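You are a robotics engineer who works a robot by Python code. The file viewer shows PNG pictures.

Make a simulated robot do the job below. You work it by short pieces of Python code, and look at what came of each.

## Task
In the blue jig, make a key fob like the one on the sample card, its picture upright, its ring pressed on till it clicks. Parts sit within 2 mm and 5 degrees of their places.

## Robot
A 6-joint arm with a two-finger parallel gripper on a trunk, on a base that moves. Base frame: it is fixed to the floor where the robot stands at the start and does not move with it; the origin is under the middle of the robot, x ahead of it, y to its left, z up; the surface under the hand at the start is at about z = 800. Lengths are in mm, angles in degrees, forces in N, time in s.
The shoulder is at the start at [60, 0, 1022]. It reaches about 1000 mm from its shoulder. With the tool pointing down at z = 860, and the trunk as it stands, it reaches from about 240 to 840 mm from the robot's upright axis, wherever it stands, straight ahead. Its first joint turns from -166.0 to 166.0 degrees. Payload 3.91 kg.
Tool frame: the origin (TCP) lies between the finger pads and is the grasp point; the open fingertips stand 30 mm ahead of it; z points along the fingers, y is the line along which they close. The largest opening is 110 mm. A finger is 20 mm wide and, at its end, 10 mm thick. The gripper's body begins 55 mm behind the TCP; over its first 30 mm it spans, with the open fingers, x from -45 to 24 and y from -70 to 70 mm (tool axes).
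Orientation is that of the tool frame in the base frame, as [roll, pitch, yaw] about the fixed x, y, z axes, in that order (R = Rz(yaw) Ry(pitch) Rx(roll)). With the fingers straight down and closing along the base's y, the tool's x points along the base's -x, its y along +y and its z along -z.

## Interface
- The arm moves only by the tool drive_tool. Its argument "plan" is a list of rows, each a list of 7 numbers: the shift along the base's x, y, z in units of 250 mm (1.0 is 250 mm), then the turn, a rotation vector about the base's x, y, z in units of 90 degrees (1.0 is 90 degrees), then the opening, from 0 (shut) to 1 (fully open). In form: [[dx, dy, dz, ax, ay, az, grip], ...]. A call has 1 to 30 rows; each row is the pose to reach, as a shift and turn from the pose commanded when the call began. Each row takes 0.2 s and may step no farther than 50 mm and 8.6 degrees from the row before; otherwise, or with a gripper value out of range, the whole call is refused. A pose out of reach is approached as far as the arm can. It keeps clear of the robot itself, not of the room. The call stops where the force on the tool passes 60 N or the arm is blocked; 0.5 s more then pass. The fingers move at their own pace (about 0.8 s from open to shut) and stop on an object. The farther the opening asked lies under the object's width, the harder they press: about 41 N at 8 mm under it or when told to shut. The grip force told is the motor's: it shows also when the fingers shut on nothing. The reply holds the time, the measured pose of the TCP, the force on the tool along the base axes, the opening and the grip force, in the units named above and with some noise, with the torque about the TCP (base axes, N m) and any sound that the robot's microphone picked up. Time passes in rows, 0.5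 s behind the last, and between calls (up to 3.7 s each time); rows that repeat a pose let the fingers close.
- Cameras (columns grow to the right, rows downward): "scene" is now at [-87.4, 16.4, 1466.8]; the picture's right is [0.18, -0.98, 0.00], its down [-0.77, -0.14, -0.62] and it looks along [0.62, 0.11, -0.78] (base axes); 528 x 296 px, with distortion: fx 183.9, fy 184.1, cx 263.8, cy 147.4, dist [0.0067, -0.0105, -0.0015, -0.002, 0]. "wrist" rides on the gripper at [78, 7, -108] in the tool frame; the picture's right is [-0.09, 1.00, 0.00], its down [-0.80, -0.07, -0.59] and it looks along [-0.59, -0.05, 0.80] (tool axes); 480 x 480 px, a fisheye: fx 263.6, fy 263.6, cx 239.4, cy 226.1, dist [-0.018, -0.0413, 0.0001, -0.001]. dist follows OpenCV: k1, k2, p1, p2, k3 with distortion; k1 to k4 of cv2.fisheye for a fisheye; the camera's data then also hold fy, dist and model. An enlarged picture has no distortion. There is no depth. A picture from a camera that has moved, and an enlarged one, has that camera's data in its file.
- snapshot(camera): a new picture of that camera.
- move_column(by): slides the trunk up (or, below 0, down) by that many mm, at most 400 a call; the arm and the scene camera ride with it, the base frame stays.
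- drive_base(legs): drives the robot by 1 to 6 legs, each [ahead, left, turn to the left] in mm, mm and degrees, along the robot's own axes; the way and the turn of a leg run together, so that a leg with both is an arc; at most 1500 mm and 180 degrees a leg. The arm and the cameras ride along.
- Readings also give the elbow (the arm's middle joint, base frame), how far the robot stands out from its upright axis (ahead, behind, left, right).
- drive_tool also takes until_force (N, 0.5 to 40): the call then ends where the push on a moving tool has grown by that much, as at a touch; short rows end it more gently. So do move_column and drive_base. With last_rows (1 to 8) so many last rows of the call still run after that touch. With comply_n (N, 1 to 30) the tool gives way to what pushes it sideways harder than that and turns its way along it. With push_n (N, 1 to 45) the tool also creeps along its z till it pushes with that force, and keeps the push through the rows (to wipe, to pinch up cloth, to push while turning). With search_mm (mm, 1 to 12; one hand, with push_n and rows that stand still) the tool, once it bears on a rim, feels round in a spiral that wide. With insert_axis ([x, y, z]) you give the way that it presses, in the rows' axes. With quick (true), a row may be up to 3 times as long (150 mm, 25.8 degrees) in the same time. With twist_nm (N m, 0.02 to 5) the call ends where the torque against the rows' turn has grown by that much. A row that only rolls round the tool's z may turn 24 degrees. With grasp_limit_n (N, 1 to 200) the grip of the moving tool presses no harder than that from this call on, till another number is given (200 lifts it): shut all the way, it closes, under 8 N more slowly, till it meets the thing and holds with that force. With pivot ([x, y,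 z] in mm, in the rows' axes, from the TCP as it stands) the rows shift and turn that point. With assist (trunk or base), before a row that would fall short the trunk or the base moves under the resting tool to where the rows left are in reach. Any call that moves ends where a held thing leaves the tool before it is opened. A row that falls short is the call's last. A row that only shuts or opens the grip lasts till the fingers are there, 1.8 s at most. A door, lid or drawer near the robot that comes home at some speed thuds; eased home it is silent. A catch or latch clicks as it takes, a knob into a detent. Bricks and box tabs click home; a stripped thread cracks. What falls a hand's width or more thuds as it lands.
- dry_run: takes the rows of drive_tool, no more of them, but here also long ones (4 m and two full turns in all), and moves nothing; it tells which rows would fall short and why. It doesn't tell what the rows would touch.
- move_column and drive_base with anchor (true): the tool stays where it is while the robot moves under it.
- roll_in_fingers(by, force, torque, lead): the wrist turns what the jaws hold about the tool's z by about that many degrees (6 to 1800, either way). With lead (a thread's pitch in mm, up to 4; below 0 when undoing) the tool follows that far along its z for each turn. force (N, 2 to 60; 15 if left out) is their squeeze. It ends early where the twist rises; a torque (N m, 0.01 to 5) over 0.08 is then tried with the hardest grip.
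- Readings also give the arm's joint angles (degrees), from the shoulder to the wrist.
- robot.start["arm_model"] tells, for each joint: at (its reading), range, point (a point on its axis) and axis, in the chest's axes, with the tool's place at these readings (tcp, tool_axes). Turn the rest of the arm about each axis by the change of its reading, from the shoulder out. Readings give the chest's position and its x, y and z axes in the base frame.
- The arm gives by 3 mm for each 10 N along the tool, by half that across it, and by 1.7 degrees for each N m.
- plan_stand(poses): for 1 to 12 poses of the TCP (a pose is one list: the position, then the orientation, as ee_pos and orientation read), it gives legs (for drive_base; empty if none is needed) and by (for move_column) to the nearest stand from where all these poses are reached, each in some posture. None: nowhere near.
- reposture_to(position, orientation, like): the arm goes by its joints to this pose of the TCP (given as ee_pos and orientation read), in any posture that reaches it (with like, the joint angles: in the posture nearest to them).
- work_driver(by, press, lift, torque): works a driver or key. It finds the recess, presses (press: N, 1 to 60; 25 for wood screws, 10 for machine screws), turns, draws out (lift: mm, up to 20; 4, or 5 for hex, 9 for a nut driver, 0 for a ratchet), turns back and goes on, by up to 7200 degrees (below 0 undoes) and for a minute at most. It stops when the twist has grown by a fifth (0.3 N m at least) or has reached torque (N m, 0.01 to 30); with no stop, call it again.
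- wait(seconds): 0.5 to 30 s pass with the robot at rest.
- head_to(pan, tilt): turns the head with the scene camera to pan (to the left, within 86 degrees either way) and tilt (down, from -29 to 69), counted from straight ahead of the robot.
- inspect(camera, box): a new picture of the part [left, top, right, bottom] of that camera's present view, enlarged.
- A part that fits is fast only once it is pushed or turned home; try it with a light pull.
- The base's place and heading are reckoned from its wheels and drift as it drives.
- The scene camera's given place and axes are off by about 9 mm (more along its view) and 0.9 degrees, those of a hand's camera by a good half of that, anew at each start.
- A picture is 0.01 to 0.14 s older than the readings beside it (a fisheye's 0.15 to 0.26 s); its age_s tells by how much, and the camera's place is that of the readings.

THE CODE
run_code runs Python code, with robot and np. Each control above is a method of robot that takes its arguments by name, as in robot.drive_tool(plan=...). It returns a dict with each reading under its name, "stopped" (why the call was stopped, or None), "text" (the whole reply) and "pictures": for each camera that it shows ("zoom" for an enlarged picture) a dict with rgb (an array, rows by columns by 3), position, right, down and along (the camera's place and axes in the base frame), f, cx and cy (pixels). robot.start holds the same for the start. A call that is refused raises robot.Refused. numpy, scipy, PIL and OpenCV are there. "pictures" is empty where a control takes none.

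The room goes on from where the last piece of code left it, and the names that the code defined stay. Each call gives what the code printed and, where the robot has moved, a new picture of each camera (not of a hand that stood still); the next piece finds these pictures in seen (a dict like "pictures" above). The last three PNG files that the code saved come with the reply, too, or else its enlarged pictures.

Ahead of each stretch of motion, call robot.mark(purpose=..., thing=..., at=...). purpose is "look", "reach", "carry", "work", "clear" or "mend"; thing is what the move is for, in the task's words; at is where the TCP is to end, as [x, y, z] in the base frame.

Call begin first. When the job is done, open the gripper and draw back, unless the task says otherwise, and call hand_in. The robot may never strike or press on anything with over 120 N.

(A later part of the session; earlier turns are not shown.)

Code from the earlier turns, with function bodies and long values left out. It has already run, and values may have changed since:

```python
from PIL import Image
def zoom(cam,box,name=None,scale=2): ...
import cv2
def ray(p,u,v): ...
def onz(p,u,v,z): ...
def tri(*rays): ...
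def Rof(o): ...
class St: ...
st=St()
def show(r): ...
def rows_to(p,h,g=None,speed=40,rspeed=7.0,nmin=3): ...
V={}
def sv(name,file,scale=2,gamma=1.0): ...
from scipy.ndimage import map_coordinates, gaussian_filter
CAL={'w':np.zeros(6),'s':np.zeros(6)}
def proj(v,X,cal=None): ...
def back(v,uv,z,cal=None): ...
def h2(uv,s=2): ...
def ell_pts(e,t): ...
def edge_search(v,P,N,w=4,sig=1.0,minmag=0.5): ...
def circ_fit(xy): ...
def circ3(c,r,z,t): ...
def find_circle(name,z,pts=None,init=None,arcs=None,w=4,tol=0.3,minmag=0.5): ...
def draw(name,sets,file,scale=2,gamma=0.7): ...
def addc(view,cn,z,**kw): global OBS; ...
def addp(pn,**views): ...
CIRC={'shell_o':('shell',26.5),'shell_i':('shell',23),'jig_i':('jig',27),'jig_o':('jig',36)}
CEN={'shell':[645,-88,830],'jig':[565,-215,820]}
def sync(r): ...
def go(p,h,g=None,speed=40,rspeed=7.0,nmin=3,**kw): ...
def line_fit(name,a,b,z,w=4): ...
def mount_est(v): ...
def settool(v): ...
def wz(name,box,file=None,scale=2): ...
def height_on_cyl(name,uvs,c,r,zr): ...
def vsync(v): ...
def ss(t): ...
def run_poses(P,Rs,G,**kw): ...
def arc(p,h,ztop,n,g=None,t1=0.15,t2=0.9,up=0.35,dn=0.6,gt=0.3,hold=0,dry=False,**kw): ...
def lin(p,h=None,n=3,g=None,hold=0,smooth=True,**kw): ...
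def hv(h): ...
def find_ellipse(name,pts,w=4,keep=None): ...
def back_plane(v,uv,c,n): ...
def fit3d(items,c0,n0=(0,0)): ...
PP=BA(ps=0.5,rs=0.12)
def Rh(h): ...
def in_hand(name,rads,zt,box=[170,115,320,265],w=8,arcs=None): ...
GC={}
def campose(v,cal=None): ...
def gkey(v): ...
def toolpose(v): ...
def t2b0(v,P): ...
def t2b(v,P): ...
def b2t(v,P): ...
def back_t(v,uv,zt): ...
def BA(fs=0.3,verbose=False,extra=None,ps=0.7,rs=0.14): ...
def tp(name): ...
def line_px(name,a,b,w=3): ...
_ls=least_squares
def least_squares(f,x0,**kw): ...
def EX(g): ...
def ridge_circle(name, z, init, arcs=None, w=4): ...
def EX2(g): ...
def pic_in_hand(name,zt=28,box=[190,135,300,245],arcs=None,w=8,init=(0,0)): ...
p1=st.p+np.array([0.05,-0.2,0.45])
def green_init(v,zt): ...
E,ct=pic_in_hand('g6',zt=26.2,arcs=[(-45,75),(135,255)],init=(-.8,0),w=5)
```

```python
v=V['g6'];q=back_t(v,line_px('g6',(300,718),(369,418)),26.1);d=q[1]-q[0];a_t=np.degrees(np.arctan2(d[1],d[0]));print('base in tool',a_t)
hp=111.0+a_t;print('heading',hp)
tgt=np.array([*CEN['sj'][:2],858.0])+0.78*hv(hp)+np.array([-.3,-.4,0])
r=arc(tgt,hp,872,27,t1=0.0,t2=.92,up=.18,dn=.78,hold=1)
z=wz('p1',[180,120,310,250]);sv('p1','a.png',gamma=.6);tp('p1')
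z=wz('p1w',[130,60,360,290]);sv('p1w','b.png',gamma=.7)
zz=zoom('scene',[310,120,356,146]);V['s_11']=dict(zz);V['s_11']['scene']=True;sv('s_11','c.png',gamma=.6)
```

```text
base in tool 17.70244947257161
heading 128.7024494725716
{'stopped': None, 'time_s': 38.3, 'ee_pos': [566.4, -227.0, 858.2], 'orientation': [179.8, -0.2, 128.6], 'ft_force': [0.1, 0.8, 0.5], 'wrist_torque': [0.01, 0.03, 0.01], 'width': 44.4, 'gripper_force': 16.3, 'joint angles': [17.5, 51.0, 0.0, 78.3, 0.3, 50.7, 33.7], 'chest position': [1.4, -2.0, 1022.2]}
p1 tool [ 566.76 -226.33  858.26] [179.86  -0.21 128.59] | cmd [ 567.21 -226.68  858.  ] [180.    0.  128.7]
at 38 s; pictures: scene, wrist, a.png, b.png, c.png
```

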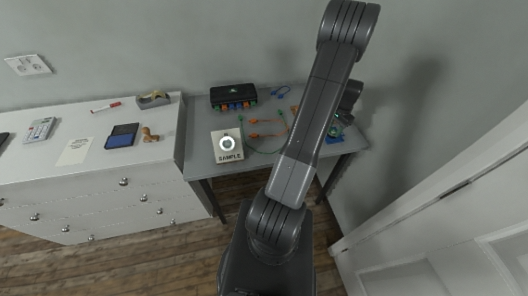

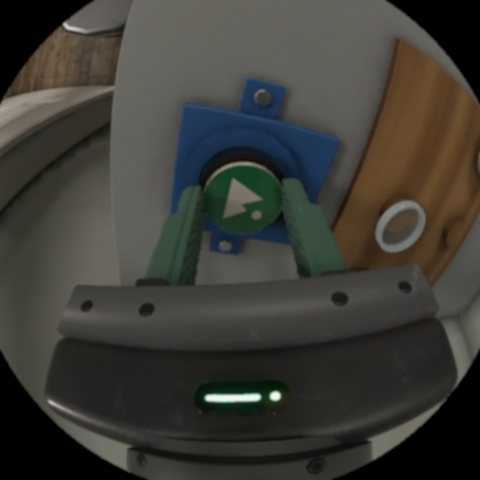

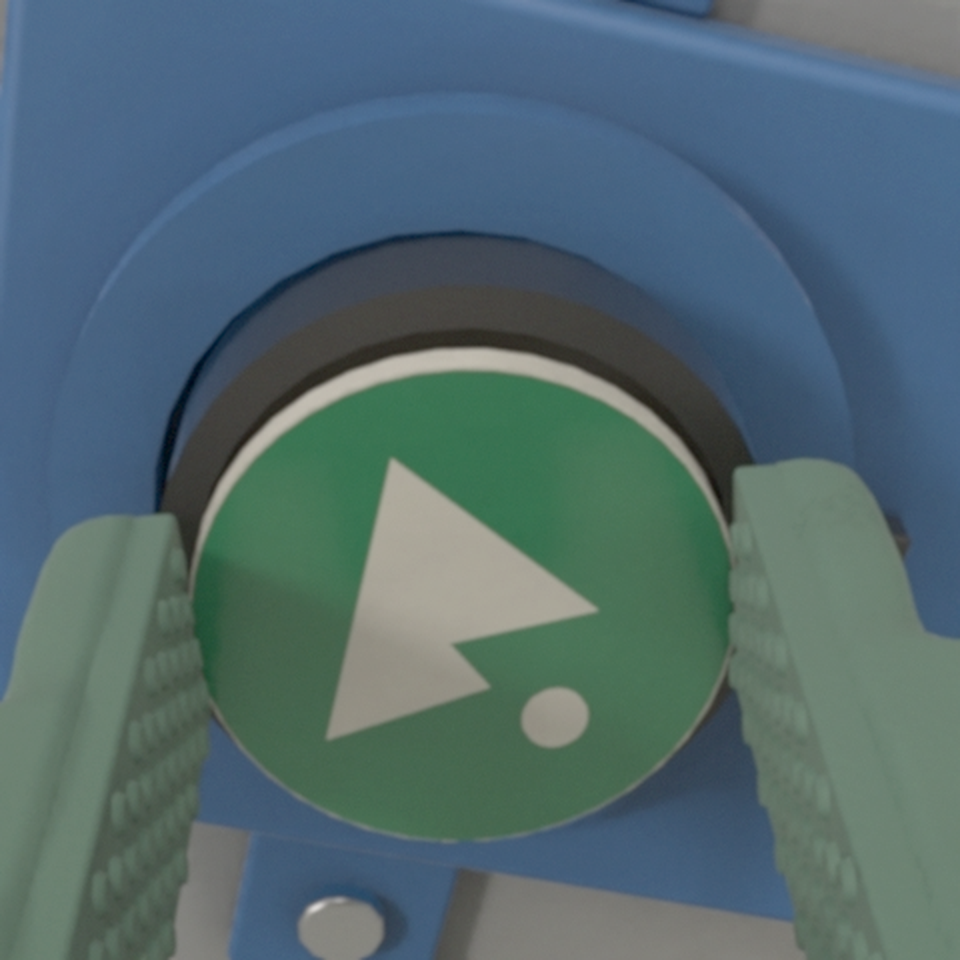

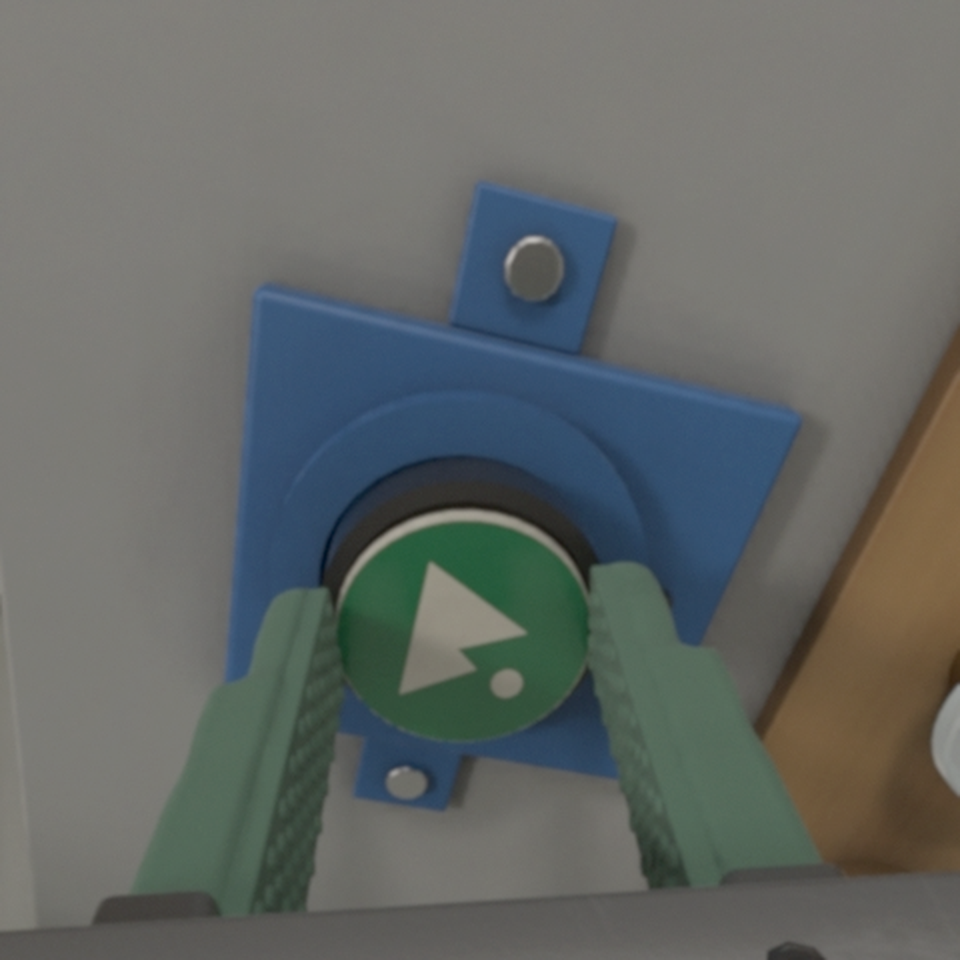

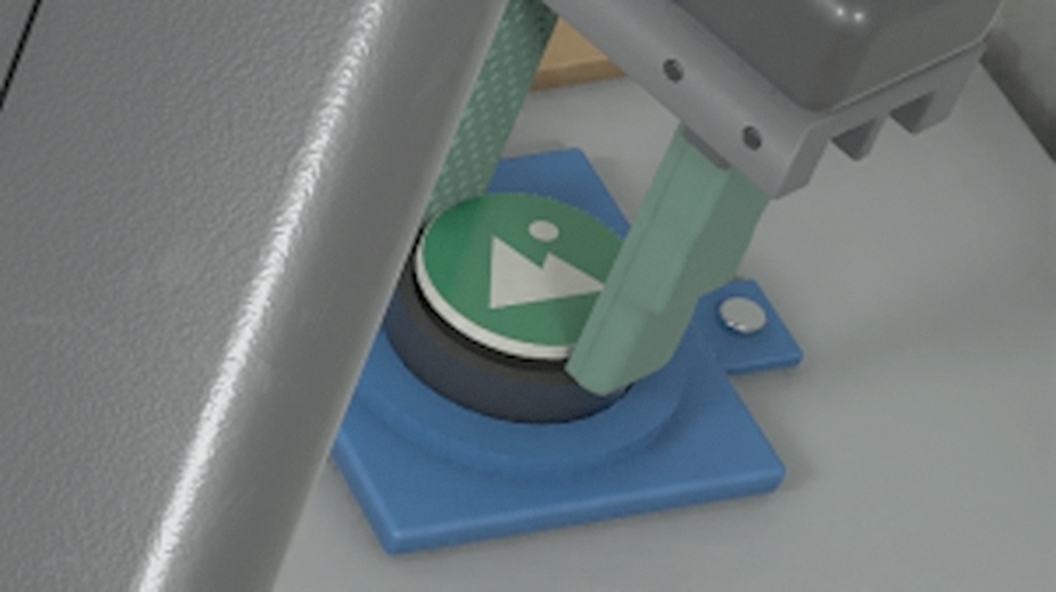

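```python
E1=addc('p1','sj_o',823.8,pts=[(163,500),(270,346),(460,286),(650,347),(750,458)],arcs=[(62,196)],w=3)
E2=addc('p1','sj_i',823.8,pts=[(225,470),(330,358),(460,328),(620,375),(705,462)],arcs=[(85,172)],w=2.5)
E3=addc('p1','jig_i',813.0,pts=[(157,480),(215,340),(330,259),(470,231),(560,246)],arcs=[(125,195)],w=2.5)
draw('p1',[E1,E2,E3],'a.png',gamma=.5)
wz('sl11',[222,58,302,138]);wz('sr11',[185,205,265,285])
im=np.hstack([V['sl11']['rgb'][120:360,120:360],V['sr11']['rgb'][120:360,120:360]]);Image.fromarray(im).resize((960,480),Image.LANCZOS).save('b.png')
wz('lens11',[360,185,440,265],'c.png')
```

```text
p1 z 823.8 circle [ 567.77 -227.27   26.94] n 43 / 45 rms 0.036
p1 z 823.8 circle [ 567.89 -227.39   23.49] n 29 / 29 rms 0.031
p1 z 813.0 circle [ 566.82 -227.58   27.31] n 24 / 24 rms 0.041
at 38 s; pictures: a.png, b.png, c.png
```

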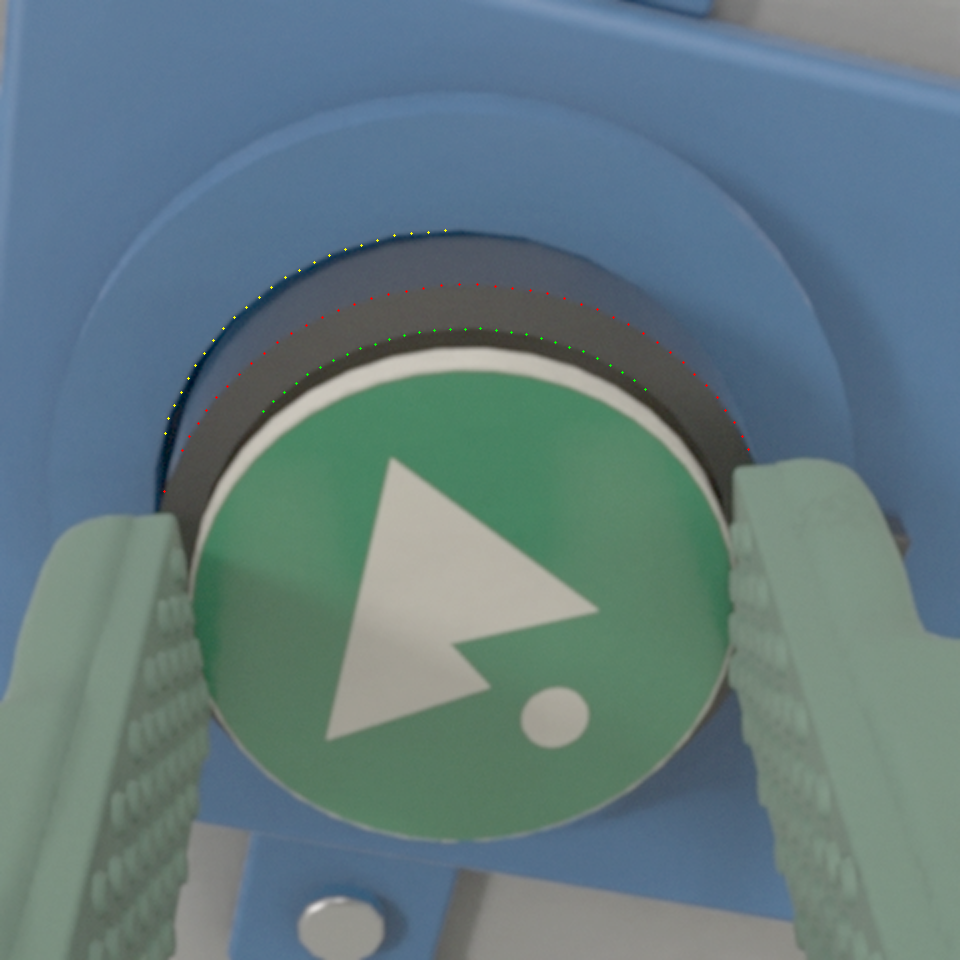

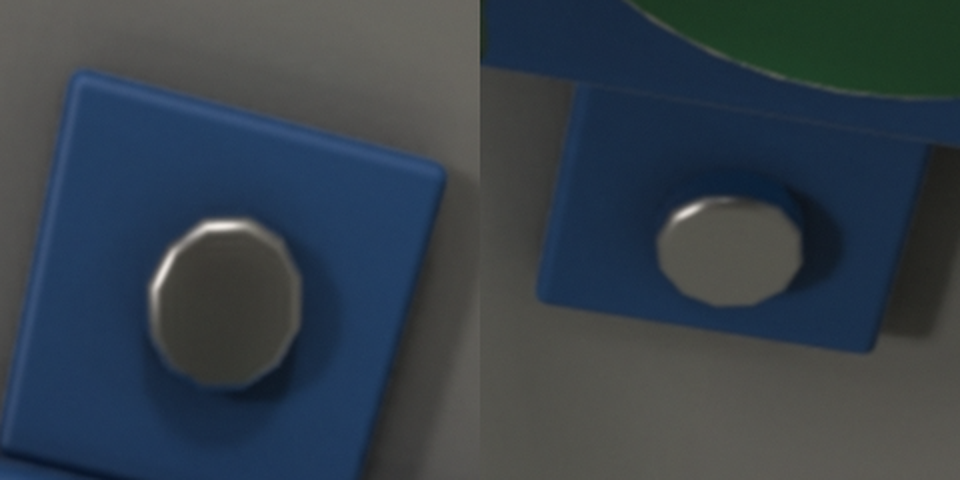

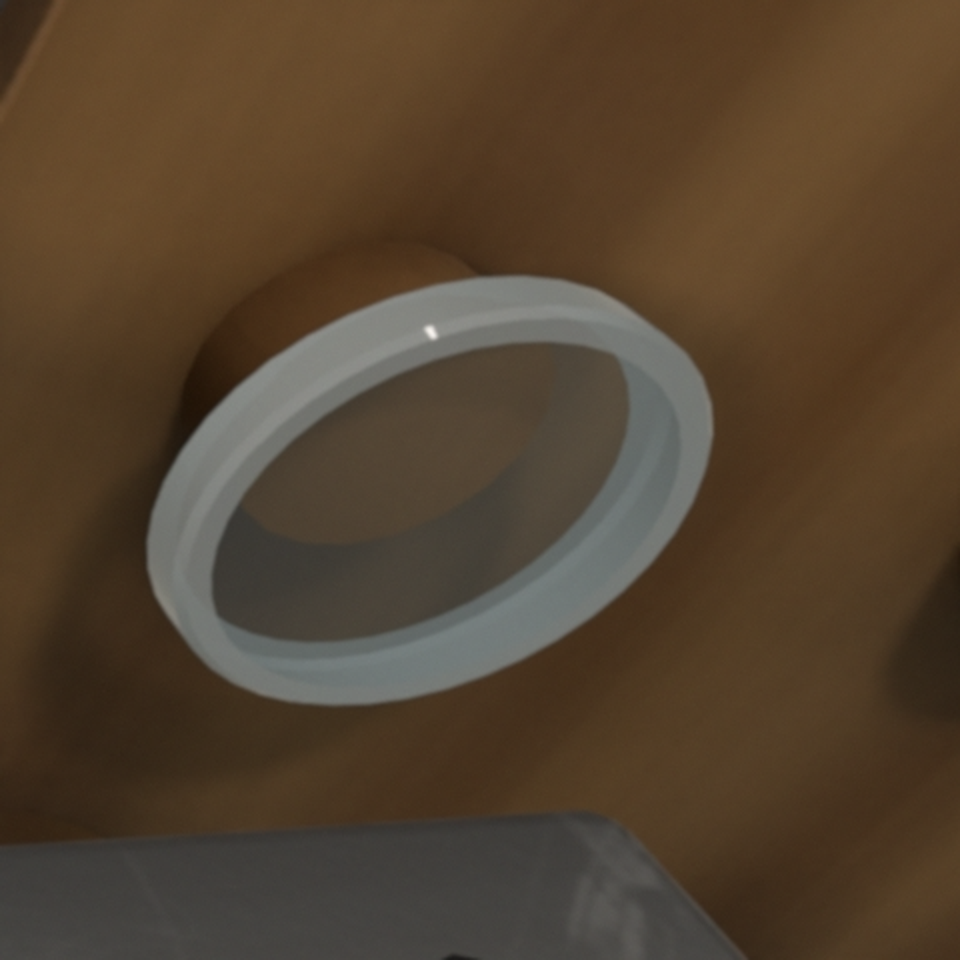

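```python
addp('screwL',sl11=(465,542));addp('screwR',sr11=(489,491),s_11=(742.5,313))
addp('hsun',p1=(555,717.5),s_11=(543.5,230.5));addp('hbaseL',p1=(390,456),s_11=(490,310));addp('hpeak',p1=(601,610),s_11=(493,234))
E1=addc('s_11','jig_i',813,init=[567.1,-227.3,27.4],arcs=[(130,240)],w=3,tol=.5)
BA(extra=EX2,fs=.2);tp('p1')
v=V['p1']
for k in ('hsun','hbaseL','hpeak'): print(k,b2t(v,PP[k]))
print('motif now',back_t(v,h2([(555,717.5),(390,456),(601,610),(326,742)]),26.1).ravel())
print('motif g6 ',back_t(V['g6'],h2([(573,711.5),(373,395),(628,581),(295,741)]),26.1).ravel())
print('shell in tool',b2t(v,CEN['sj']));cb=t2b(v,[-.78,-.06,29.4]);print('disc bottom',cb,'err',CEN['sj']-cb)
line_fit('p1',(330,722),(386,474),t2b(v,[0,0,26.1])[2])
```

```text
s_11 z 813 circle [ 567.47 -227.02   27.64] n 36 / 37 rms 0.061
w [-3.09 -2.74  5.18  0.12  0.24  0.11] [0.26 0.26 0.23 0.09 0.09 0.07]
screwL [ 546.58 -174.2   805.44] [0.35 0.34 0.5 ]
screwR [ 587.75 -280.64  805.44] [0.37 0.47 0.5 ]
jig [ 567.05 -227.36  813.07] [0.34 0.38 0.48]
pic [ 762.72 -143.45  820.87] [0.43 0.43 0.57]
shell [645.81 -96.13 823.9 ] [0.3  0.31 0.5 ]
sj [ 567.95 -226.95  823.91] [0.34 0.38 0.46]
jig_i r 27.35; jig_o r 36.95; pic r 22.86; shell_i r 23.29; shell_o r 26.91; sj_i r 23.27; sj_o r 26.91; 
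{'prior': 2.6, 'pose': 5.0, 'fing': 3.2, 'pts': 5.0, 'extra': 0.7}
p1 tool [ 567.04 -226.22  857.82] [179.84  -0.15 128.61] | cmd [ 567.21 -226.68  858.  ] [180.    0.  128.7]
hsun [-10.99   7.23  26.56]
hbaseL [14.88 -4.59 26.91]
hpeak [-0.38 11.56 26.32]
motif now [-10.71   7.2   26.1   15.25  -4.54  26.1   -0.25  11.54  26.1  -11.5
 -12.94  26.1 ]
motif g6  [-10.7    7.23  26.1   15.23  -4.52  26.1   -0.22  11.51  26.1  -11.46
 -12.94  26.1 ]
shell in tool [-1.23  0.16 33.91]
disc bottom [ 567.5  -226.75  828.42] err [ 0.45 -0.2  -4.51]
p1 line [ 563.2  -241.17  831.72] [ 554.57 -218.53  831.72] heading 110.87 n 40
at 38 s; pictures: none, as the robot has not moved
```

```python
r=lin(st.p+np.array([.36,-.15,-3.2]),n=2,hold=1)
def screw_center(name,P):
    v=V[name];a=gaussian_filter(v['rgb'].astype(float),(.7,.7,0));uv=proj(v,P)[0]
    m=(a[...,0]>0.75*a[...,2]).astype(np.uint8);k,lab=cv2.connectedComponents(m)
    l=lab[int(round(uv[1])),int(round(uv[0]))];yy,xx=np.nonzero(lab==l);B=back(v,np.c_[xx,yy],P[2])
    return np.array([xx.mean(),yy.mean()]),np.ptp(B[:,0])
def fish(v,X):
    o,R=campose(v);q=((np.atleast_2d(X)-o)@R)
    K=np.array([[263.6,0,239.4],[0,263.6,226.1],[0,0,1]])
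    return cv2.fisheye.projectPoints(q[None],np.zeros(3),np.zeros(3),K,np.array([-0.018,-0.0413,0.0001,-0.001]))[0][0]
def localize(tag,main,circs,pts=('screwL','screwR')):
    v=V[main];obs=[]
    for pn in pts:
        u=np.round(fish(v,PP[pn])[0]).astype(int).tolist();nm=tag+pn
        wz(nm,[u[0]-40,u[1]-40,u[0]+40,u[1]+40]);uv,d=screw_center(nm,PP[pn])
        if 7.5<d<11 and gkey(V[nm])==gkey(v): obs.append((nm,pn,uv))
        else: print('skip',pn,d)
    def f(x):
        cal={'w':CAL['w']+x};o=[x/([.7]*3+[.14]*3)]
        for nm,pn,uv in obs: o.append((proj(V[nm],PP[pn],cal)[0]-uv)/.8)
        for cn,E in circs:
            c=CEN[CIRC[cn][0]];B=back(v,E,c[2],cal);sc=v['f']/np.linalg.norm(c-v['position'])
            o.append((np.linalg.norm(B[:,:2]-c[:2],axis=1)-CIRC[cn][1])*sc/.6*np.sqrt(8/max(len(E),60)))
        return np.concatenate(o)
    s=_ls(f,np.zeros(6));GC[gkey(v)]=s.x;print('loc',s.x,'cost %.1f'%s.cost);return obs
print([screw_center(n_,PP[p_])[0]*2+.5 for n_,p_ in (('sl11','screwL'),('sr11','screwR'))])
def look_jig(tag,hd,ao=66,ai=43):
    v=wz(tag,[180,120,310,250]);localize(tag,tag,[])
    c=CEN['sj']
    p,E1=find_circle(tag,c[2],init=[c[0],c[1],26.91],arcs=[(hd-ao,hd+ao)],w=3);cs=[('sj_o',E1)]
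    if ai: p,E2=find_circle(tag,c[2],init=[c[0],c[1],23.27],arcs=[(hd-ai,hd+ai)],w=2);cs.append(('sj_i',E2))
    localize(tag,tag,cs);tp(tag);draw(tag,[e for _,e in cs],'a.png',gamma=.5);print('shell in tool',b2t(v,CEN['sj']))
    zz=zoom('scene',[310,120,356,146]);V['s_'+tag]=dict(zz);V['s_'+tag]['scene']=True;sv('s_'+tag,'c.png',gamma=.6)
    return v
v=look_jig('p2',128.6,ao=60,ai=0)
cb=t2b(v,[-.88,-.06,29.6]);print('disc bottom',cb,'err',CEN['sj']-cb)
```

```text
{'stopped': None, 'time_s': 39.0, 'ee_pos': [567.1, -227.0, 855.3], 'orientation': [179.8, -0.2, 128.6], 'ft_force': [0.1, -1.0, 0.5], 'wrist_torque': [0.02, 0.0, -0.01], 'width': 44.4, 'gripper_force': 15.7, 'joint angles': [17.5, 51.4, 0.0, 78.1, 0.3, 50.5, 33.7], 'chest position': [1.4, -2.0, 1022.2]}
[array([465.09, 540.47]), array([489.25, 490.1 ])]
loc [ 1.17 -0.42 -1.24  0.04  0.08  0.09] cost 3.7
p2 z 823.9053262717247 circle [ 567.95 -227.12   26.81] n 39 / 40 rms 0.036
loc [ 1.27 -0.96 -1.3  -0.1   0.06  0.07] cost 6.5
p2 tool [ 568.24 -225.75  855.12] [179.78  -0.06 128.59] | cmd [ 567.57 -226.83  854.8 ] [180.    0.  128.7]
shell in tool [-0.8  -1.09 31.21]
disc bottom [ 568.81 -226.38  825.52] err [-0.85 -0.57 -1.62]
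at 39 s; pictures: scene, wrist, a.png, c.png
```

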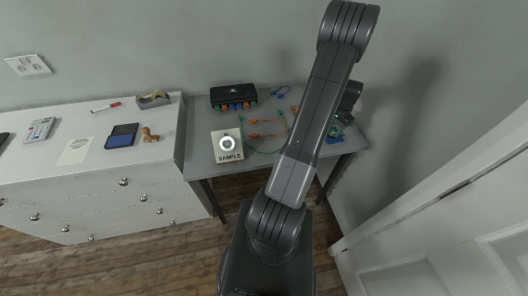

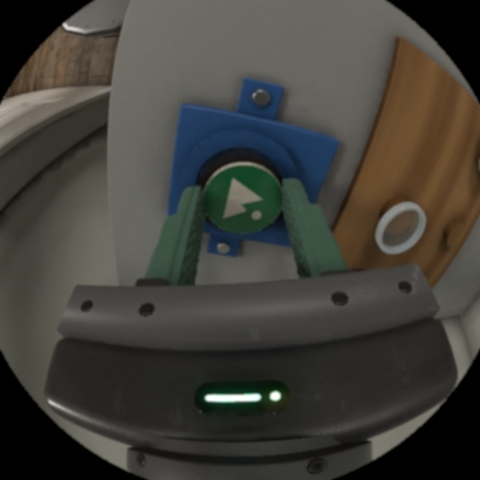

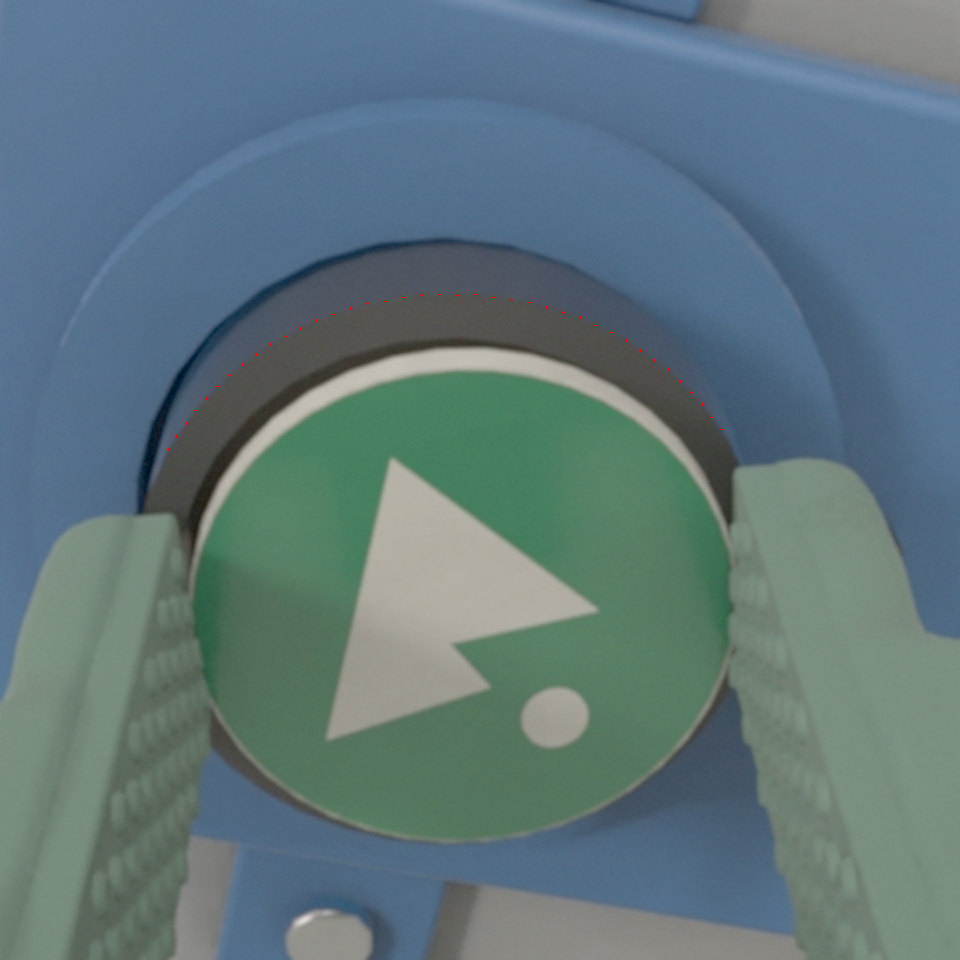

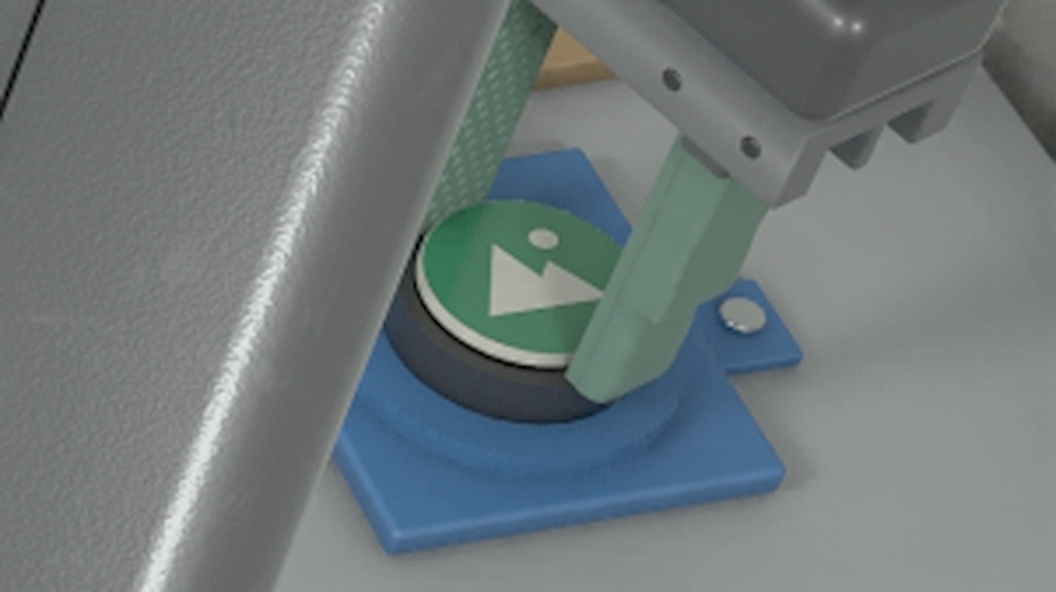

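```python
r=lin(st.p+np.array([-.75,-.5,-.4]),n=1,hold=2)
v=look_jig('p3',128.6,ao=60,ai=0)
cb=t2b(v,[-.88,-.06,29.6]);print('disc bottom',cb,'err',CEN['sj']-cb)
```

```text
{'stopped': None, 'time_s': 39.7, 'ee_pos': [567.0, -227.0, 855.2], 'orientation': [179.9, -0.1, 128.6], 'ft_force': [0.0, -0.6, 2.0], 'wrist_torque': [-0.02, 0.03, -0.01], 'width': 44.4, 'gripper_force': 16.4, 'joint angles': [17.5, 51.4, 0.0, 78.1, 0.2, 50.4, 33.7], 'chest position': [1.3, -2.0, 1022.2]}
>> mean force: [0.52, -0.45, 1.61]
loc [ 0.4  -0.29 -0.17  0.04  0.01  0.06] cost 0.5
p3 z 823.9053262717247 circle [ 567.81 -227.28   26.81] n 40 / 40 rms 0.032
loc [ 0.83 -0.98 -0.14 -0.12 -0.09 -0.01] cost 6.6
p3 tool [ 567.91 -226.74  854.1 ] [-179.99    0.02  128.59] | cmd [ 566.82 -227.33  854.4 ] [180.    0.  128.7]
shell in tool [-0.19 -0.1  30.2 ]
disc bottom [ 568.41 -227.47  824.51] err [-0.46  0.52 -0.6 ]
at 40 s; pictures: scene, wrist, a.png, c.png
```

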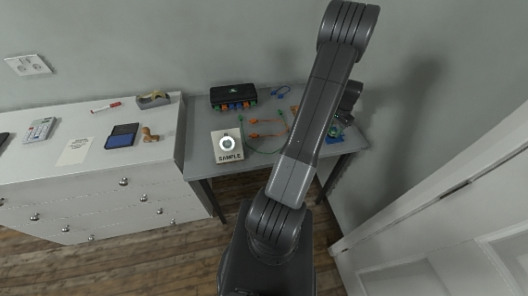

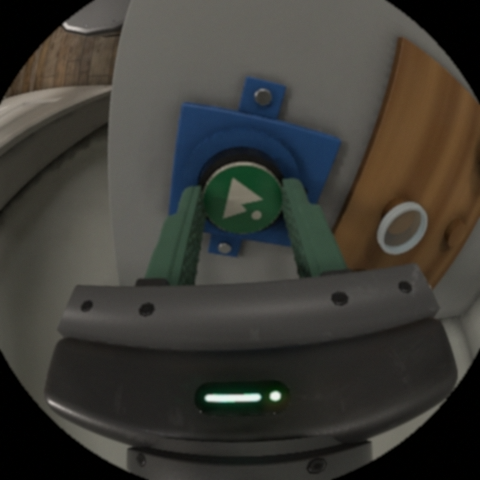

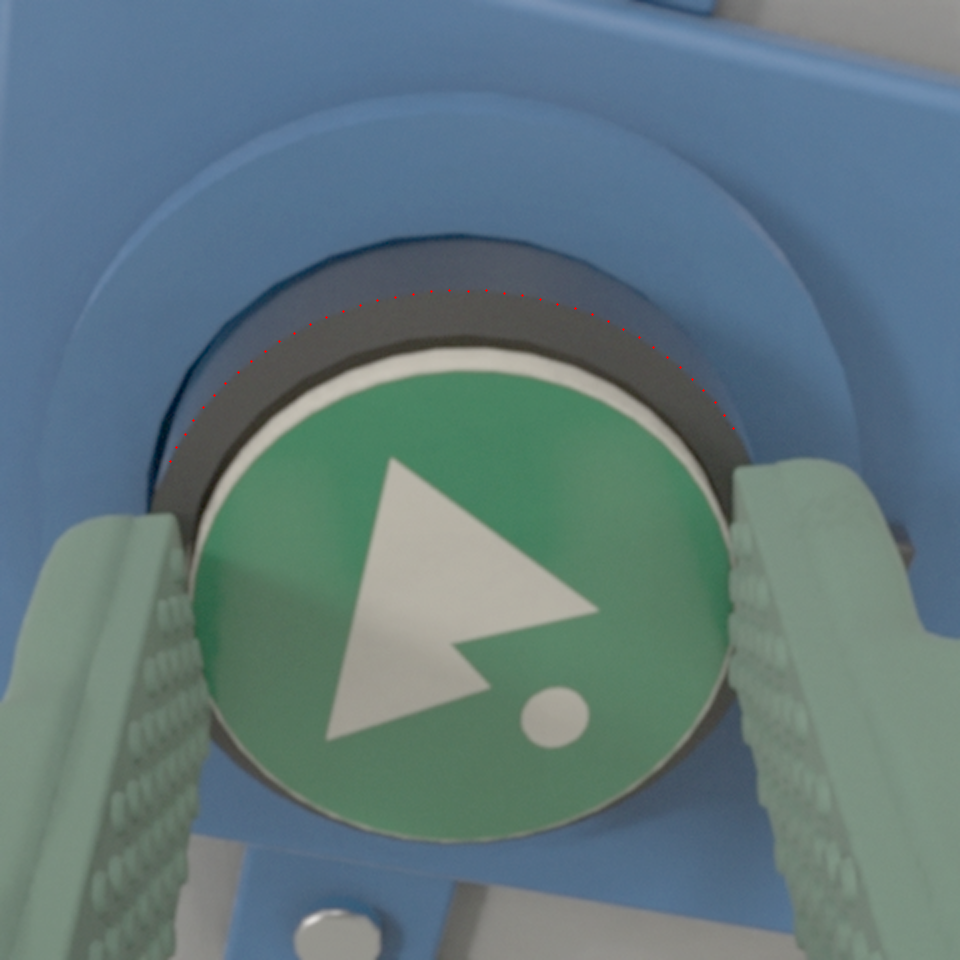

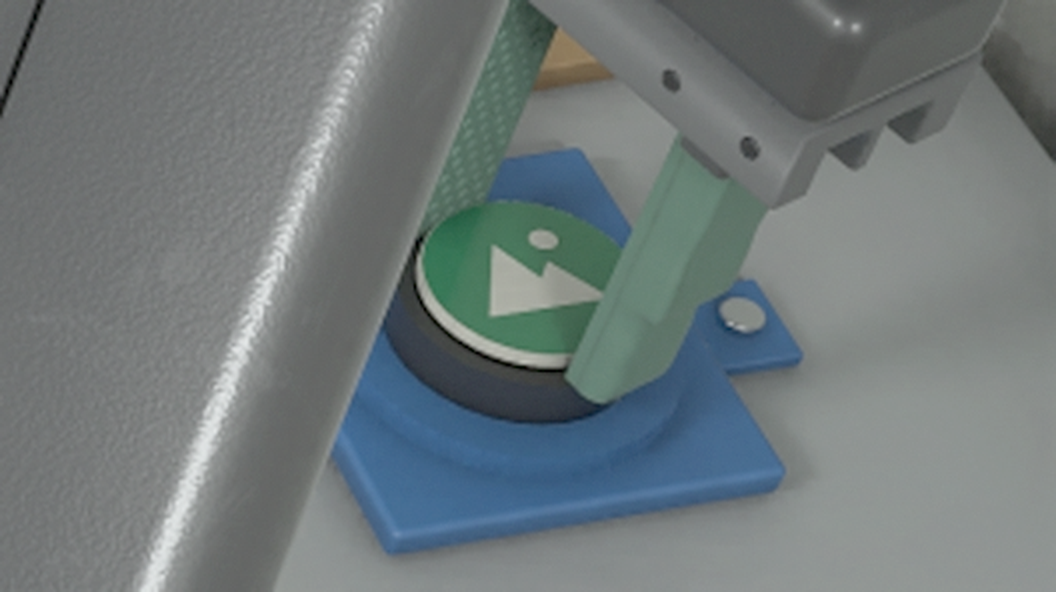

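```python
def tool_circle(name,zt,init,arcs,w=3,fixr=None):
    v=V[name];p=np.array(init,float);t=np.radians(np.concatenate([np.arange(a,b,2.) for a,b in arcs]))
    for ww in (w,2):
        P=proj(v,t2b(v,circ3(p,p[2],zt,t)));T=proj(v,t2b(v,circ3(p,p[2],zt,t+.01)))-P;T/=np.linalg.norm(T,axis=1)[:,None]
        E,m=edge_search(v,P,np.c_[T[:,1],-T[:,0]],ww);xy=back_t(v,E,zt)[:,:2]
        s=_ls(lambda c:np.linalg.norm(xy-c,axis=1)-p[2],p[:2],loss='cauchy',f_scale=.1);p[:2]=s.x
    print(name,'zt',zt,'fixed r',p,'free',circ_fit(xy)[0],len(E),len(t));return p,E
wz('p3z',[198,140,288,230])
pa,E1=tool_circle('p3z',30.2,[-.3,-.1,26.91],[(-62,62)])
pb,E2=tool_circle('p3z',30.2,[pa[0],pa[1],23.3],[(-45,45)],w=2)
pc,E3=tool_circle('p3z',29.5,[-.8,0,22.97],[(-62,62)],w=3)
draw('p3z',[E1,E2,E3],'a.png',gamma=.5)
```

```text
p3z zt 30.2 fixed r [-0.25 -0.23 26.91] free [-0.13 -0.22 26.81] 60 62
p3z zt 30.2 fixed r [-0.21 -0.21 23.3 ] free [-0.19 -0.21 23.29] 45 45
p3z zt 29.5 fixed r [-0.69  0.05 22.97] free [-0.78  0.05 23.04] 62 62
at 40 s; pictures: a.png
```

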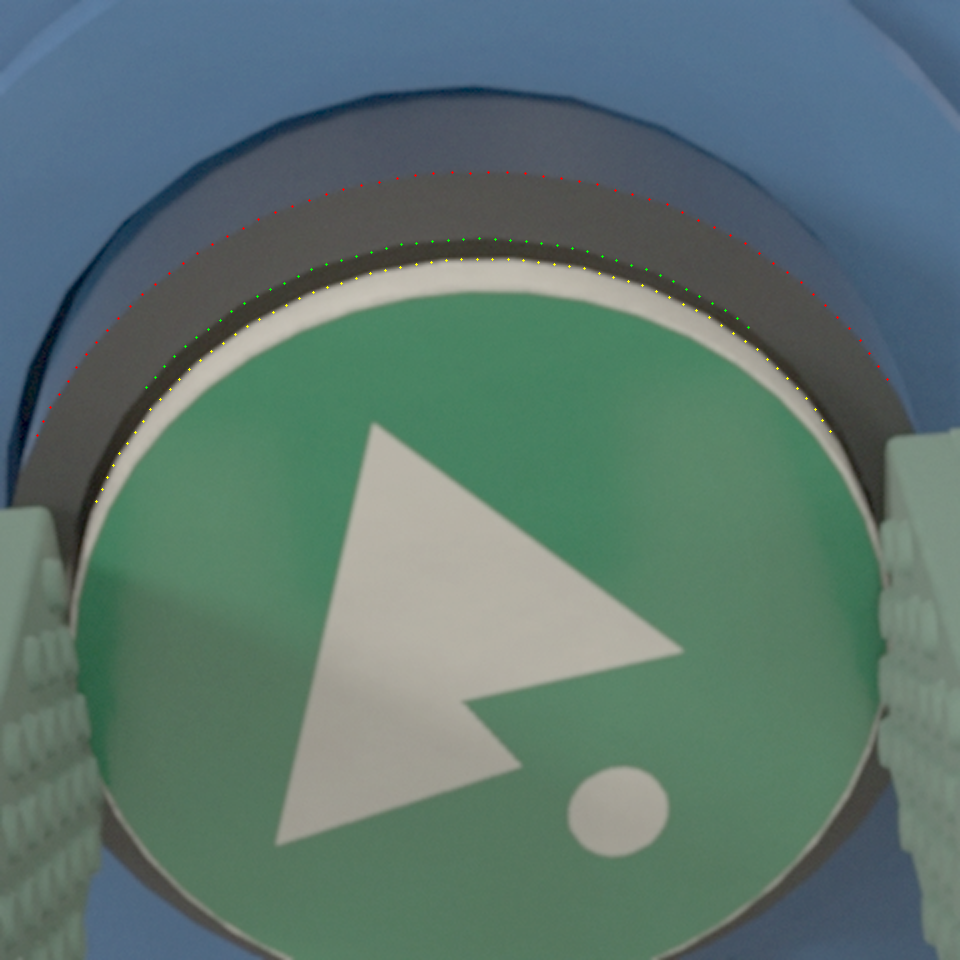

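```python
p0=st.p.copy();p1=p0+np.array([-.25,.4,.6])
r=run_poses([p0+np.array([0,0,.6]),p1,p1,p1],[st.R]*4,[st.g]*4)
def chk(tag):
    v=look_jig(tag,128.6,ao=60,ai=0);zt=b2t(v,CEN['sj'])[2]
    wz(tag+'z',[198,140,288,230])
    pa,E1=tool_circle(tag+'z',zt,[*b2t(v,CEN['sj'])[:2],26.91],[(-62,62)])
    pc,E3=tool_circle(tag+'z',29.5,[-.7,0,22.97],[(-62,62)],w=3)
    draw(tag+'z',[E1,E3],'a.png',gamma=.5);print('shell-disc in tool',pa[:2]-pc[:2])
chk('p4')
```

```text
{'stopped': None, 'time_s': 40.6, 'ee_pos': [566.1, -227.5, 854.6], 'orientation': [179.8, -0.2, 128.6], 'ft_force': [-0.6, -0.3, 0.9], 'wrist_torque': [-0.04, 0.01, 0.01], 'width': 44.4, 'gripper_force': 16.8, 'joint angles': [17.5, 51.3, 0.0, 78.2, 0.3, 50.4, 33.7], 'chest position': [1.4, -2.0, 1022.2]}
>> mean force: [0.31, 0.04, 0.31]
loc [ 0.41 -0.32 -0.22  0.05  0.01  0.07] cost 0.5
p4 z 823.9053262717247 circle [ 567.47 -227.01   26.79] n 40 / 40 rms 0.029
loc [ 0.99 -0.16 -0.17  0.09 -0.12 -0.05] cost 7.1
p4 tool [ 567.68 -226.61  854.39] [179.98  -0.3  128.58] | cmd [ 566.57 -226.93  855.  ] [180.    0.  128.7]
shell in tool [-0.6  -0.01 30.48]
p4z zt 30.479645369279243 fixed r [-0.53 -0.18 26.91] free [-0.45 -0.18 26.84] 60 62
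p4z zt 29.5 fixed r [-0.69  0.05 22.97] free [-0.77  0.05 23.03] 62 62
shell-disc in tool [ 0.16 -0.23]
at 41 s; pictures: scene, wrist, c.png, a.png
```

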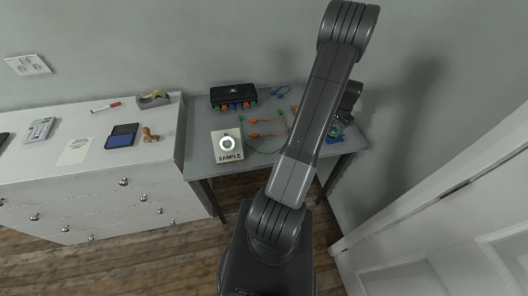

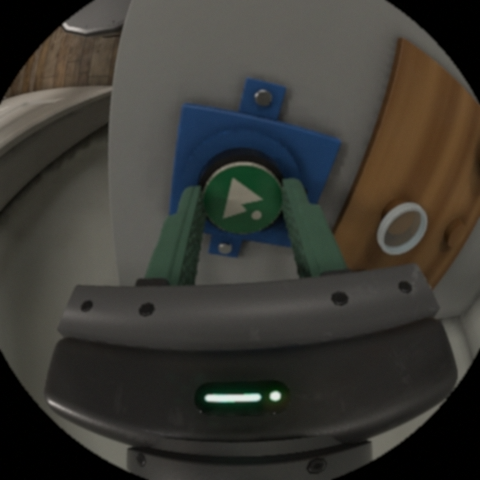

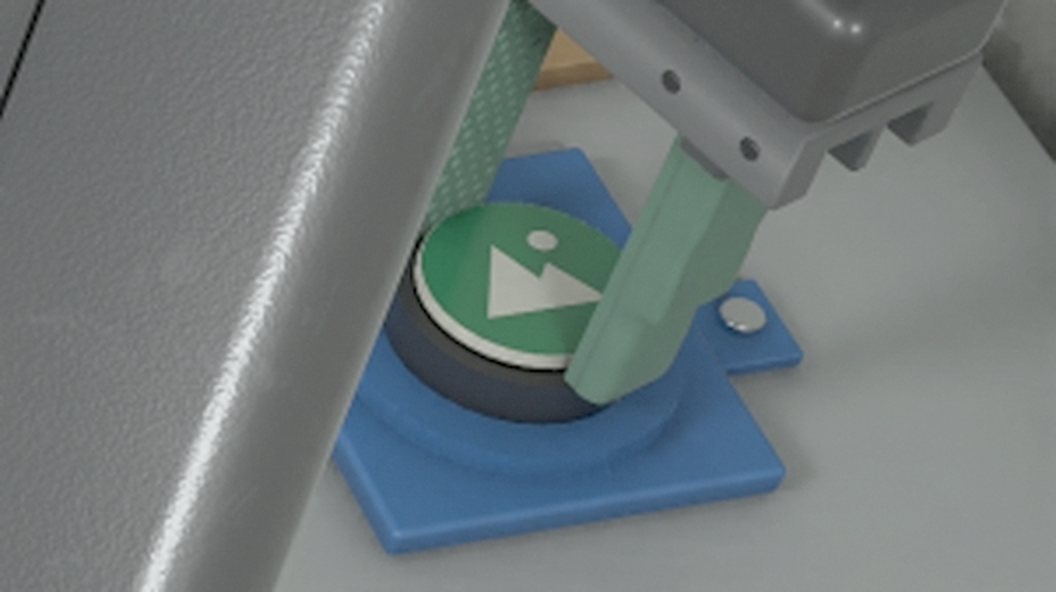

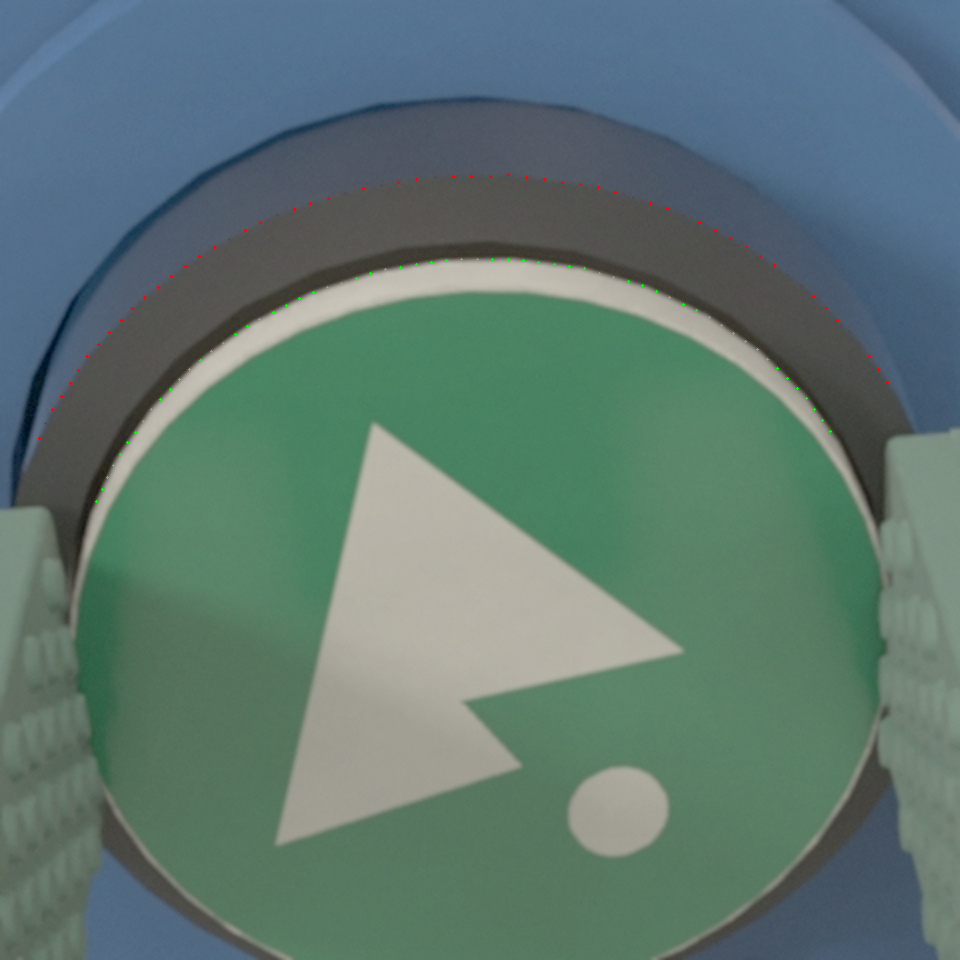

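```python
r=lin(st.p,n=1,g=48.5/110)
z=wz('p5',[180,120,310,250]);sv('p5','a.png',gamma=.6)
zz=zoom('scene',[310,120,356,146]);V['s_p5']=dict(zz);V['s_p5']['scene']=True;sv('s_p5','c.png',gamma=.6)
```

```text
{'stopped': None, 'time_s': 41.4, 'ee_pos': [565.9, -227.4, 854.8], 'orientation': [179.8, -0.3, 128.6], 'ft_force': [0.0, -0.8, 0.3], 'wrist_torque': [0.0, 0.01, 0.01], 'width': 48.6, 'gripper_force': 0.0, 'joint angles': [17.5, 51.3, 0.0, 78.2, 0.4, 50.5, 33.7], 'chest position': [1.4, -2.0, 1022.2]}
>> mean force: [-0.13, -0.04, -0.14]
at 41 s; pictures: scene, wrist, a.png, c.png
```

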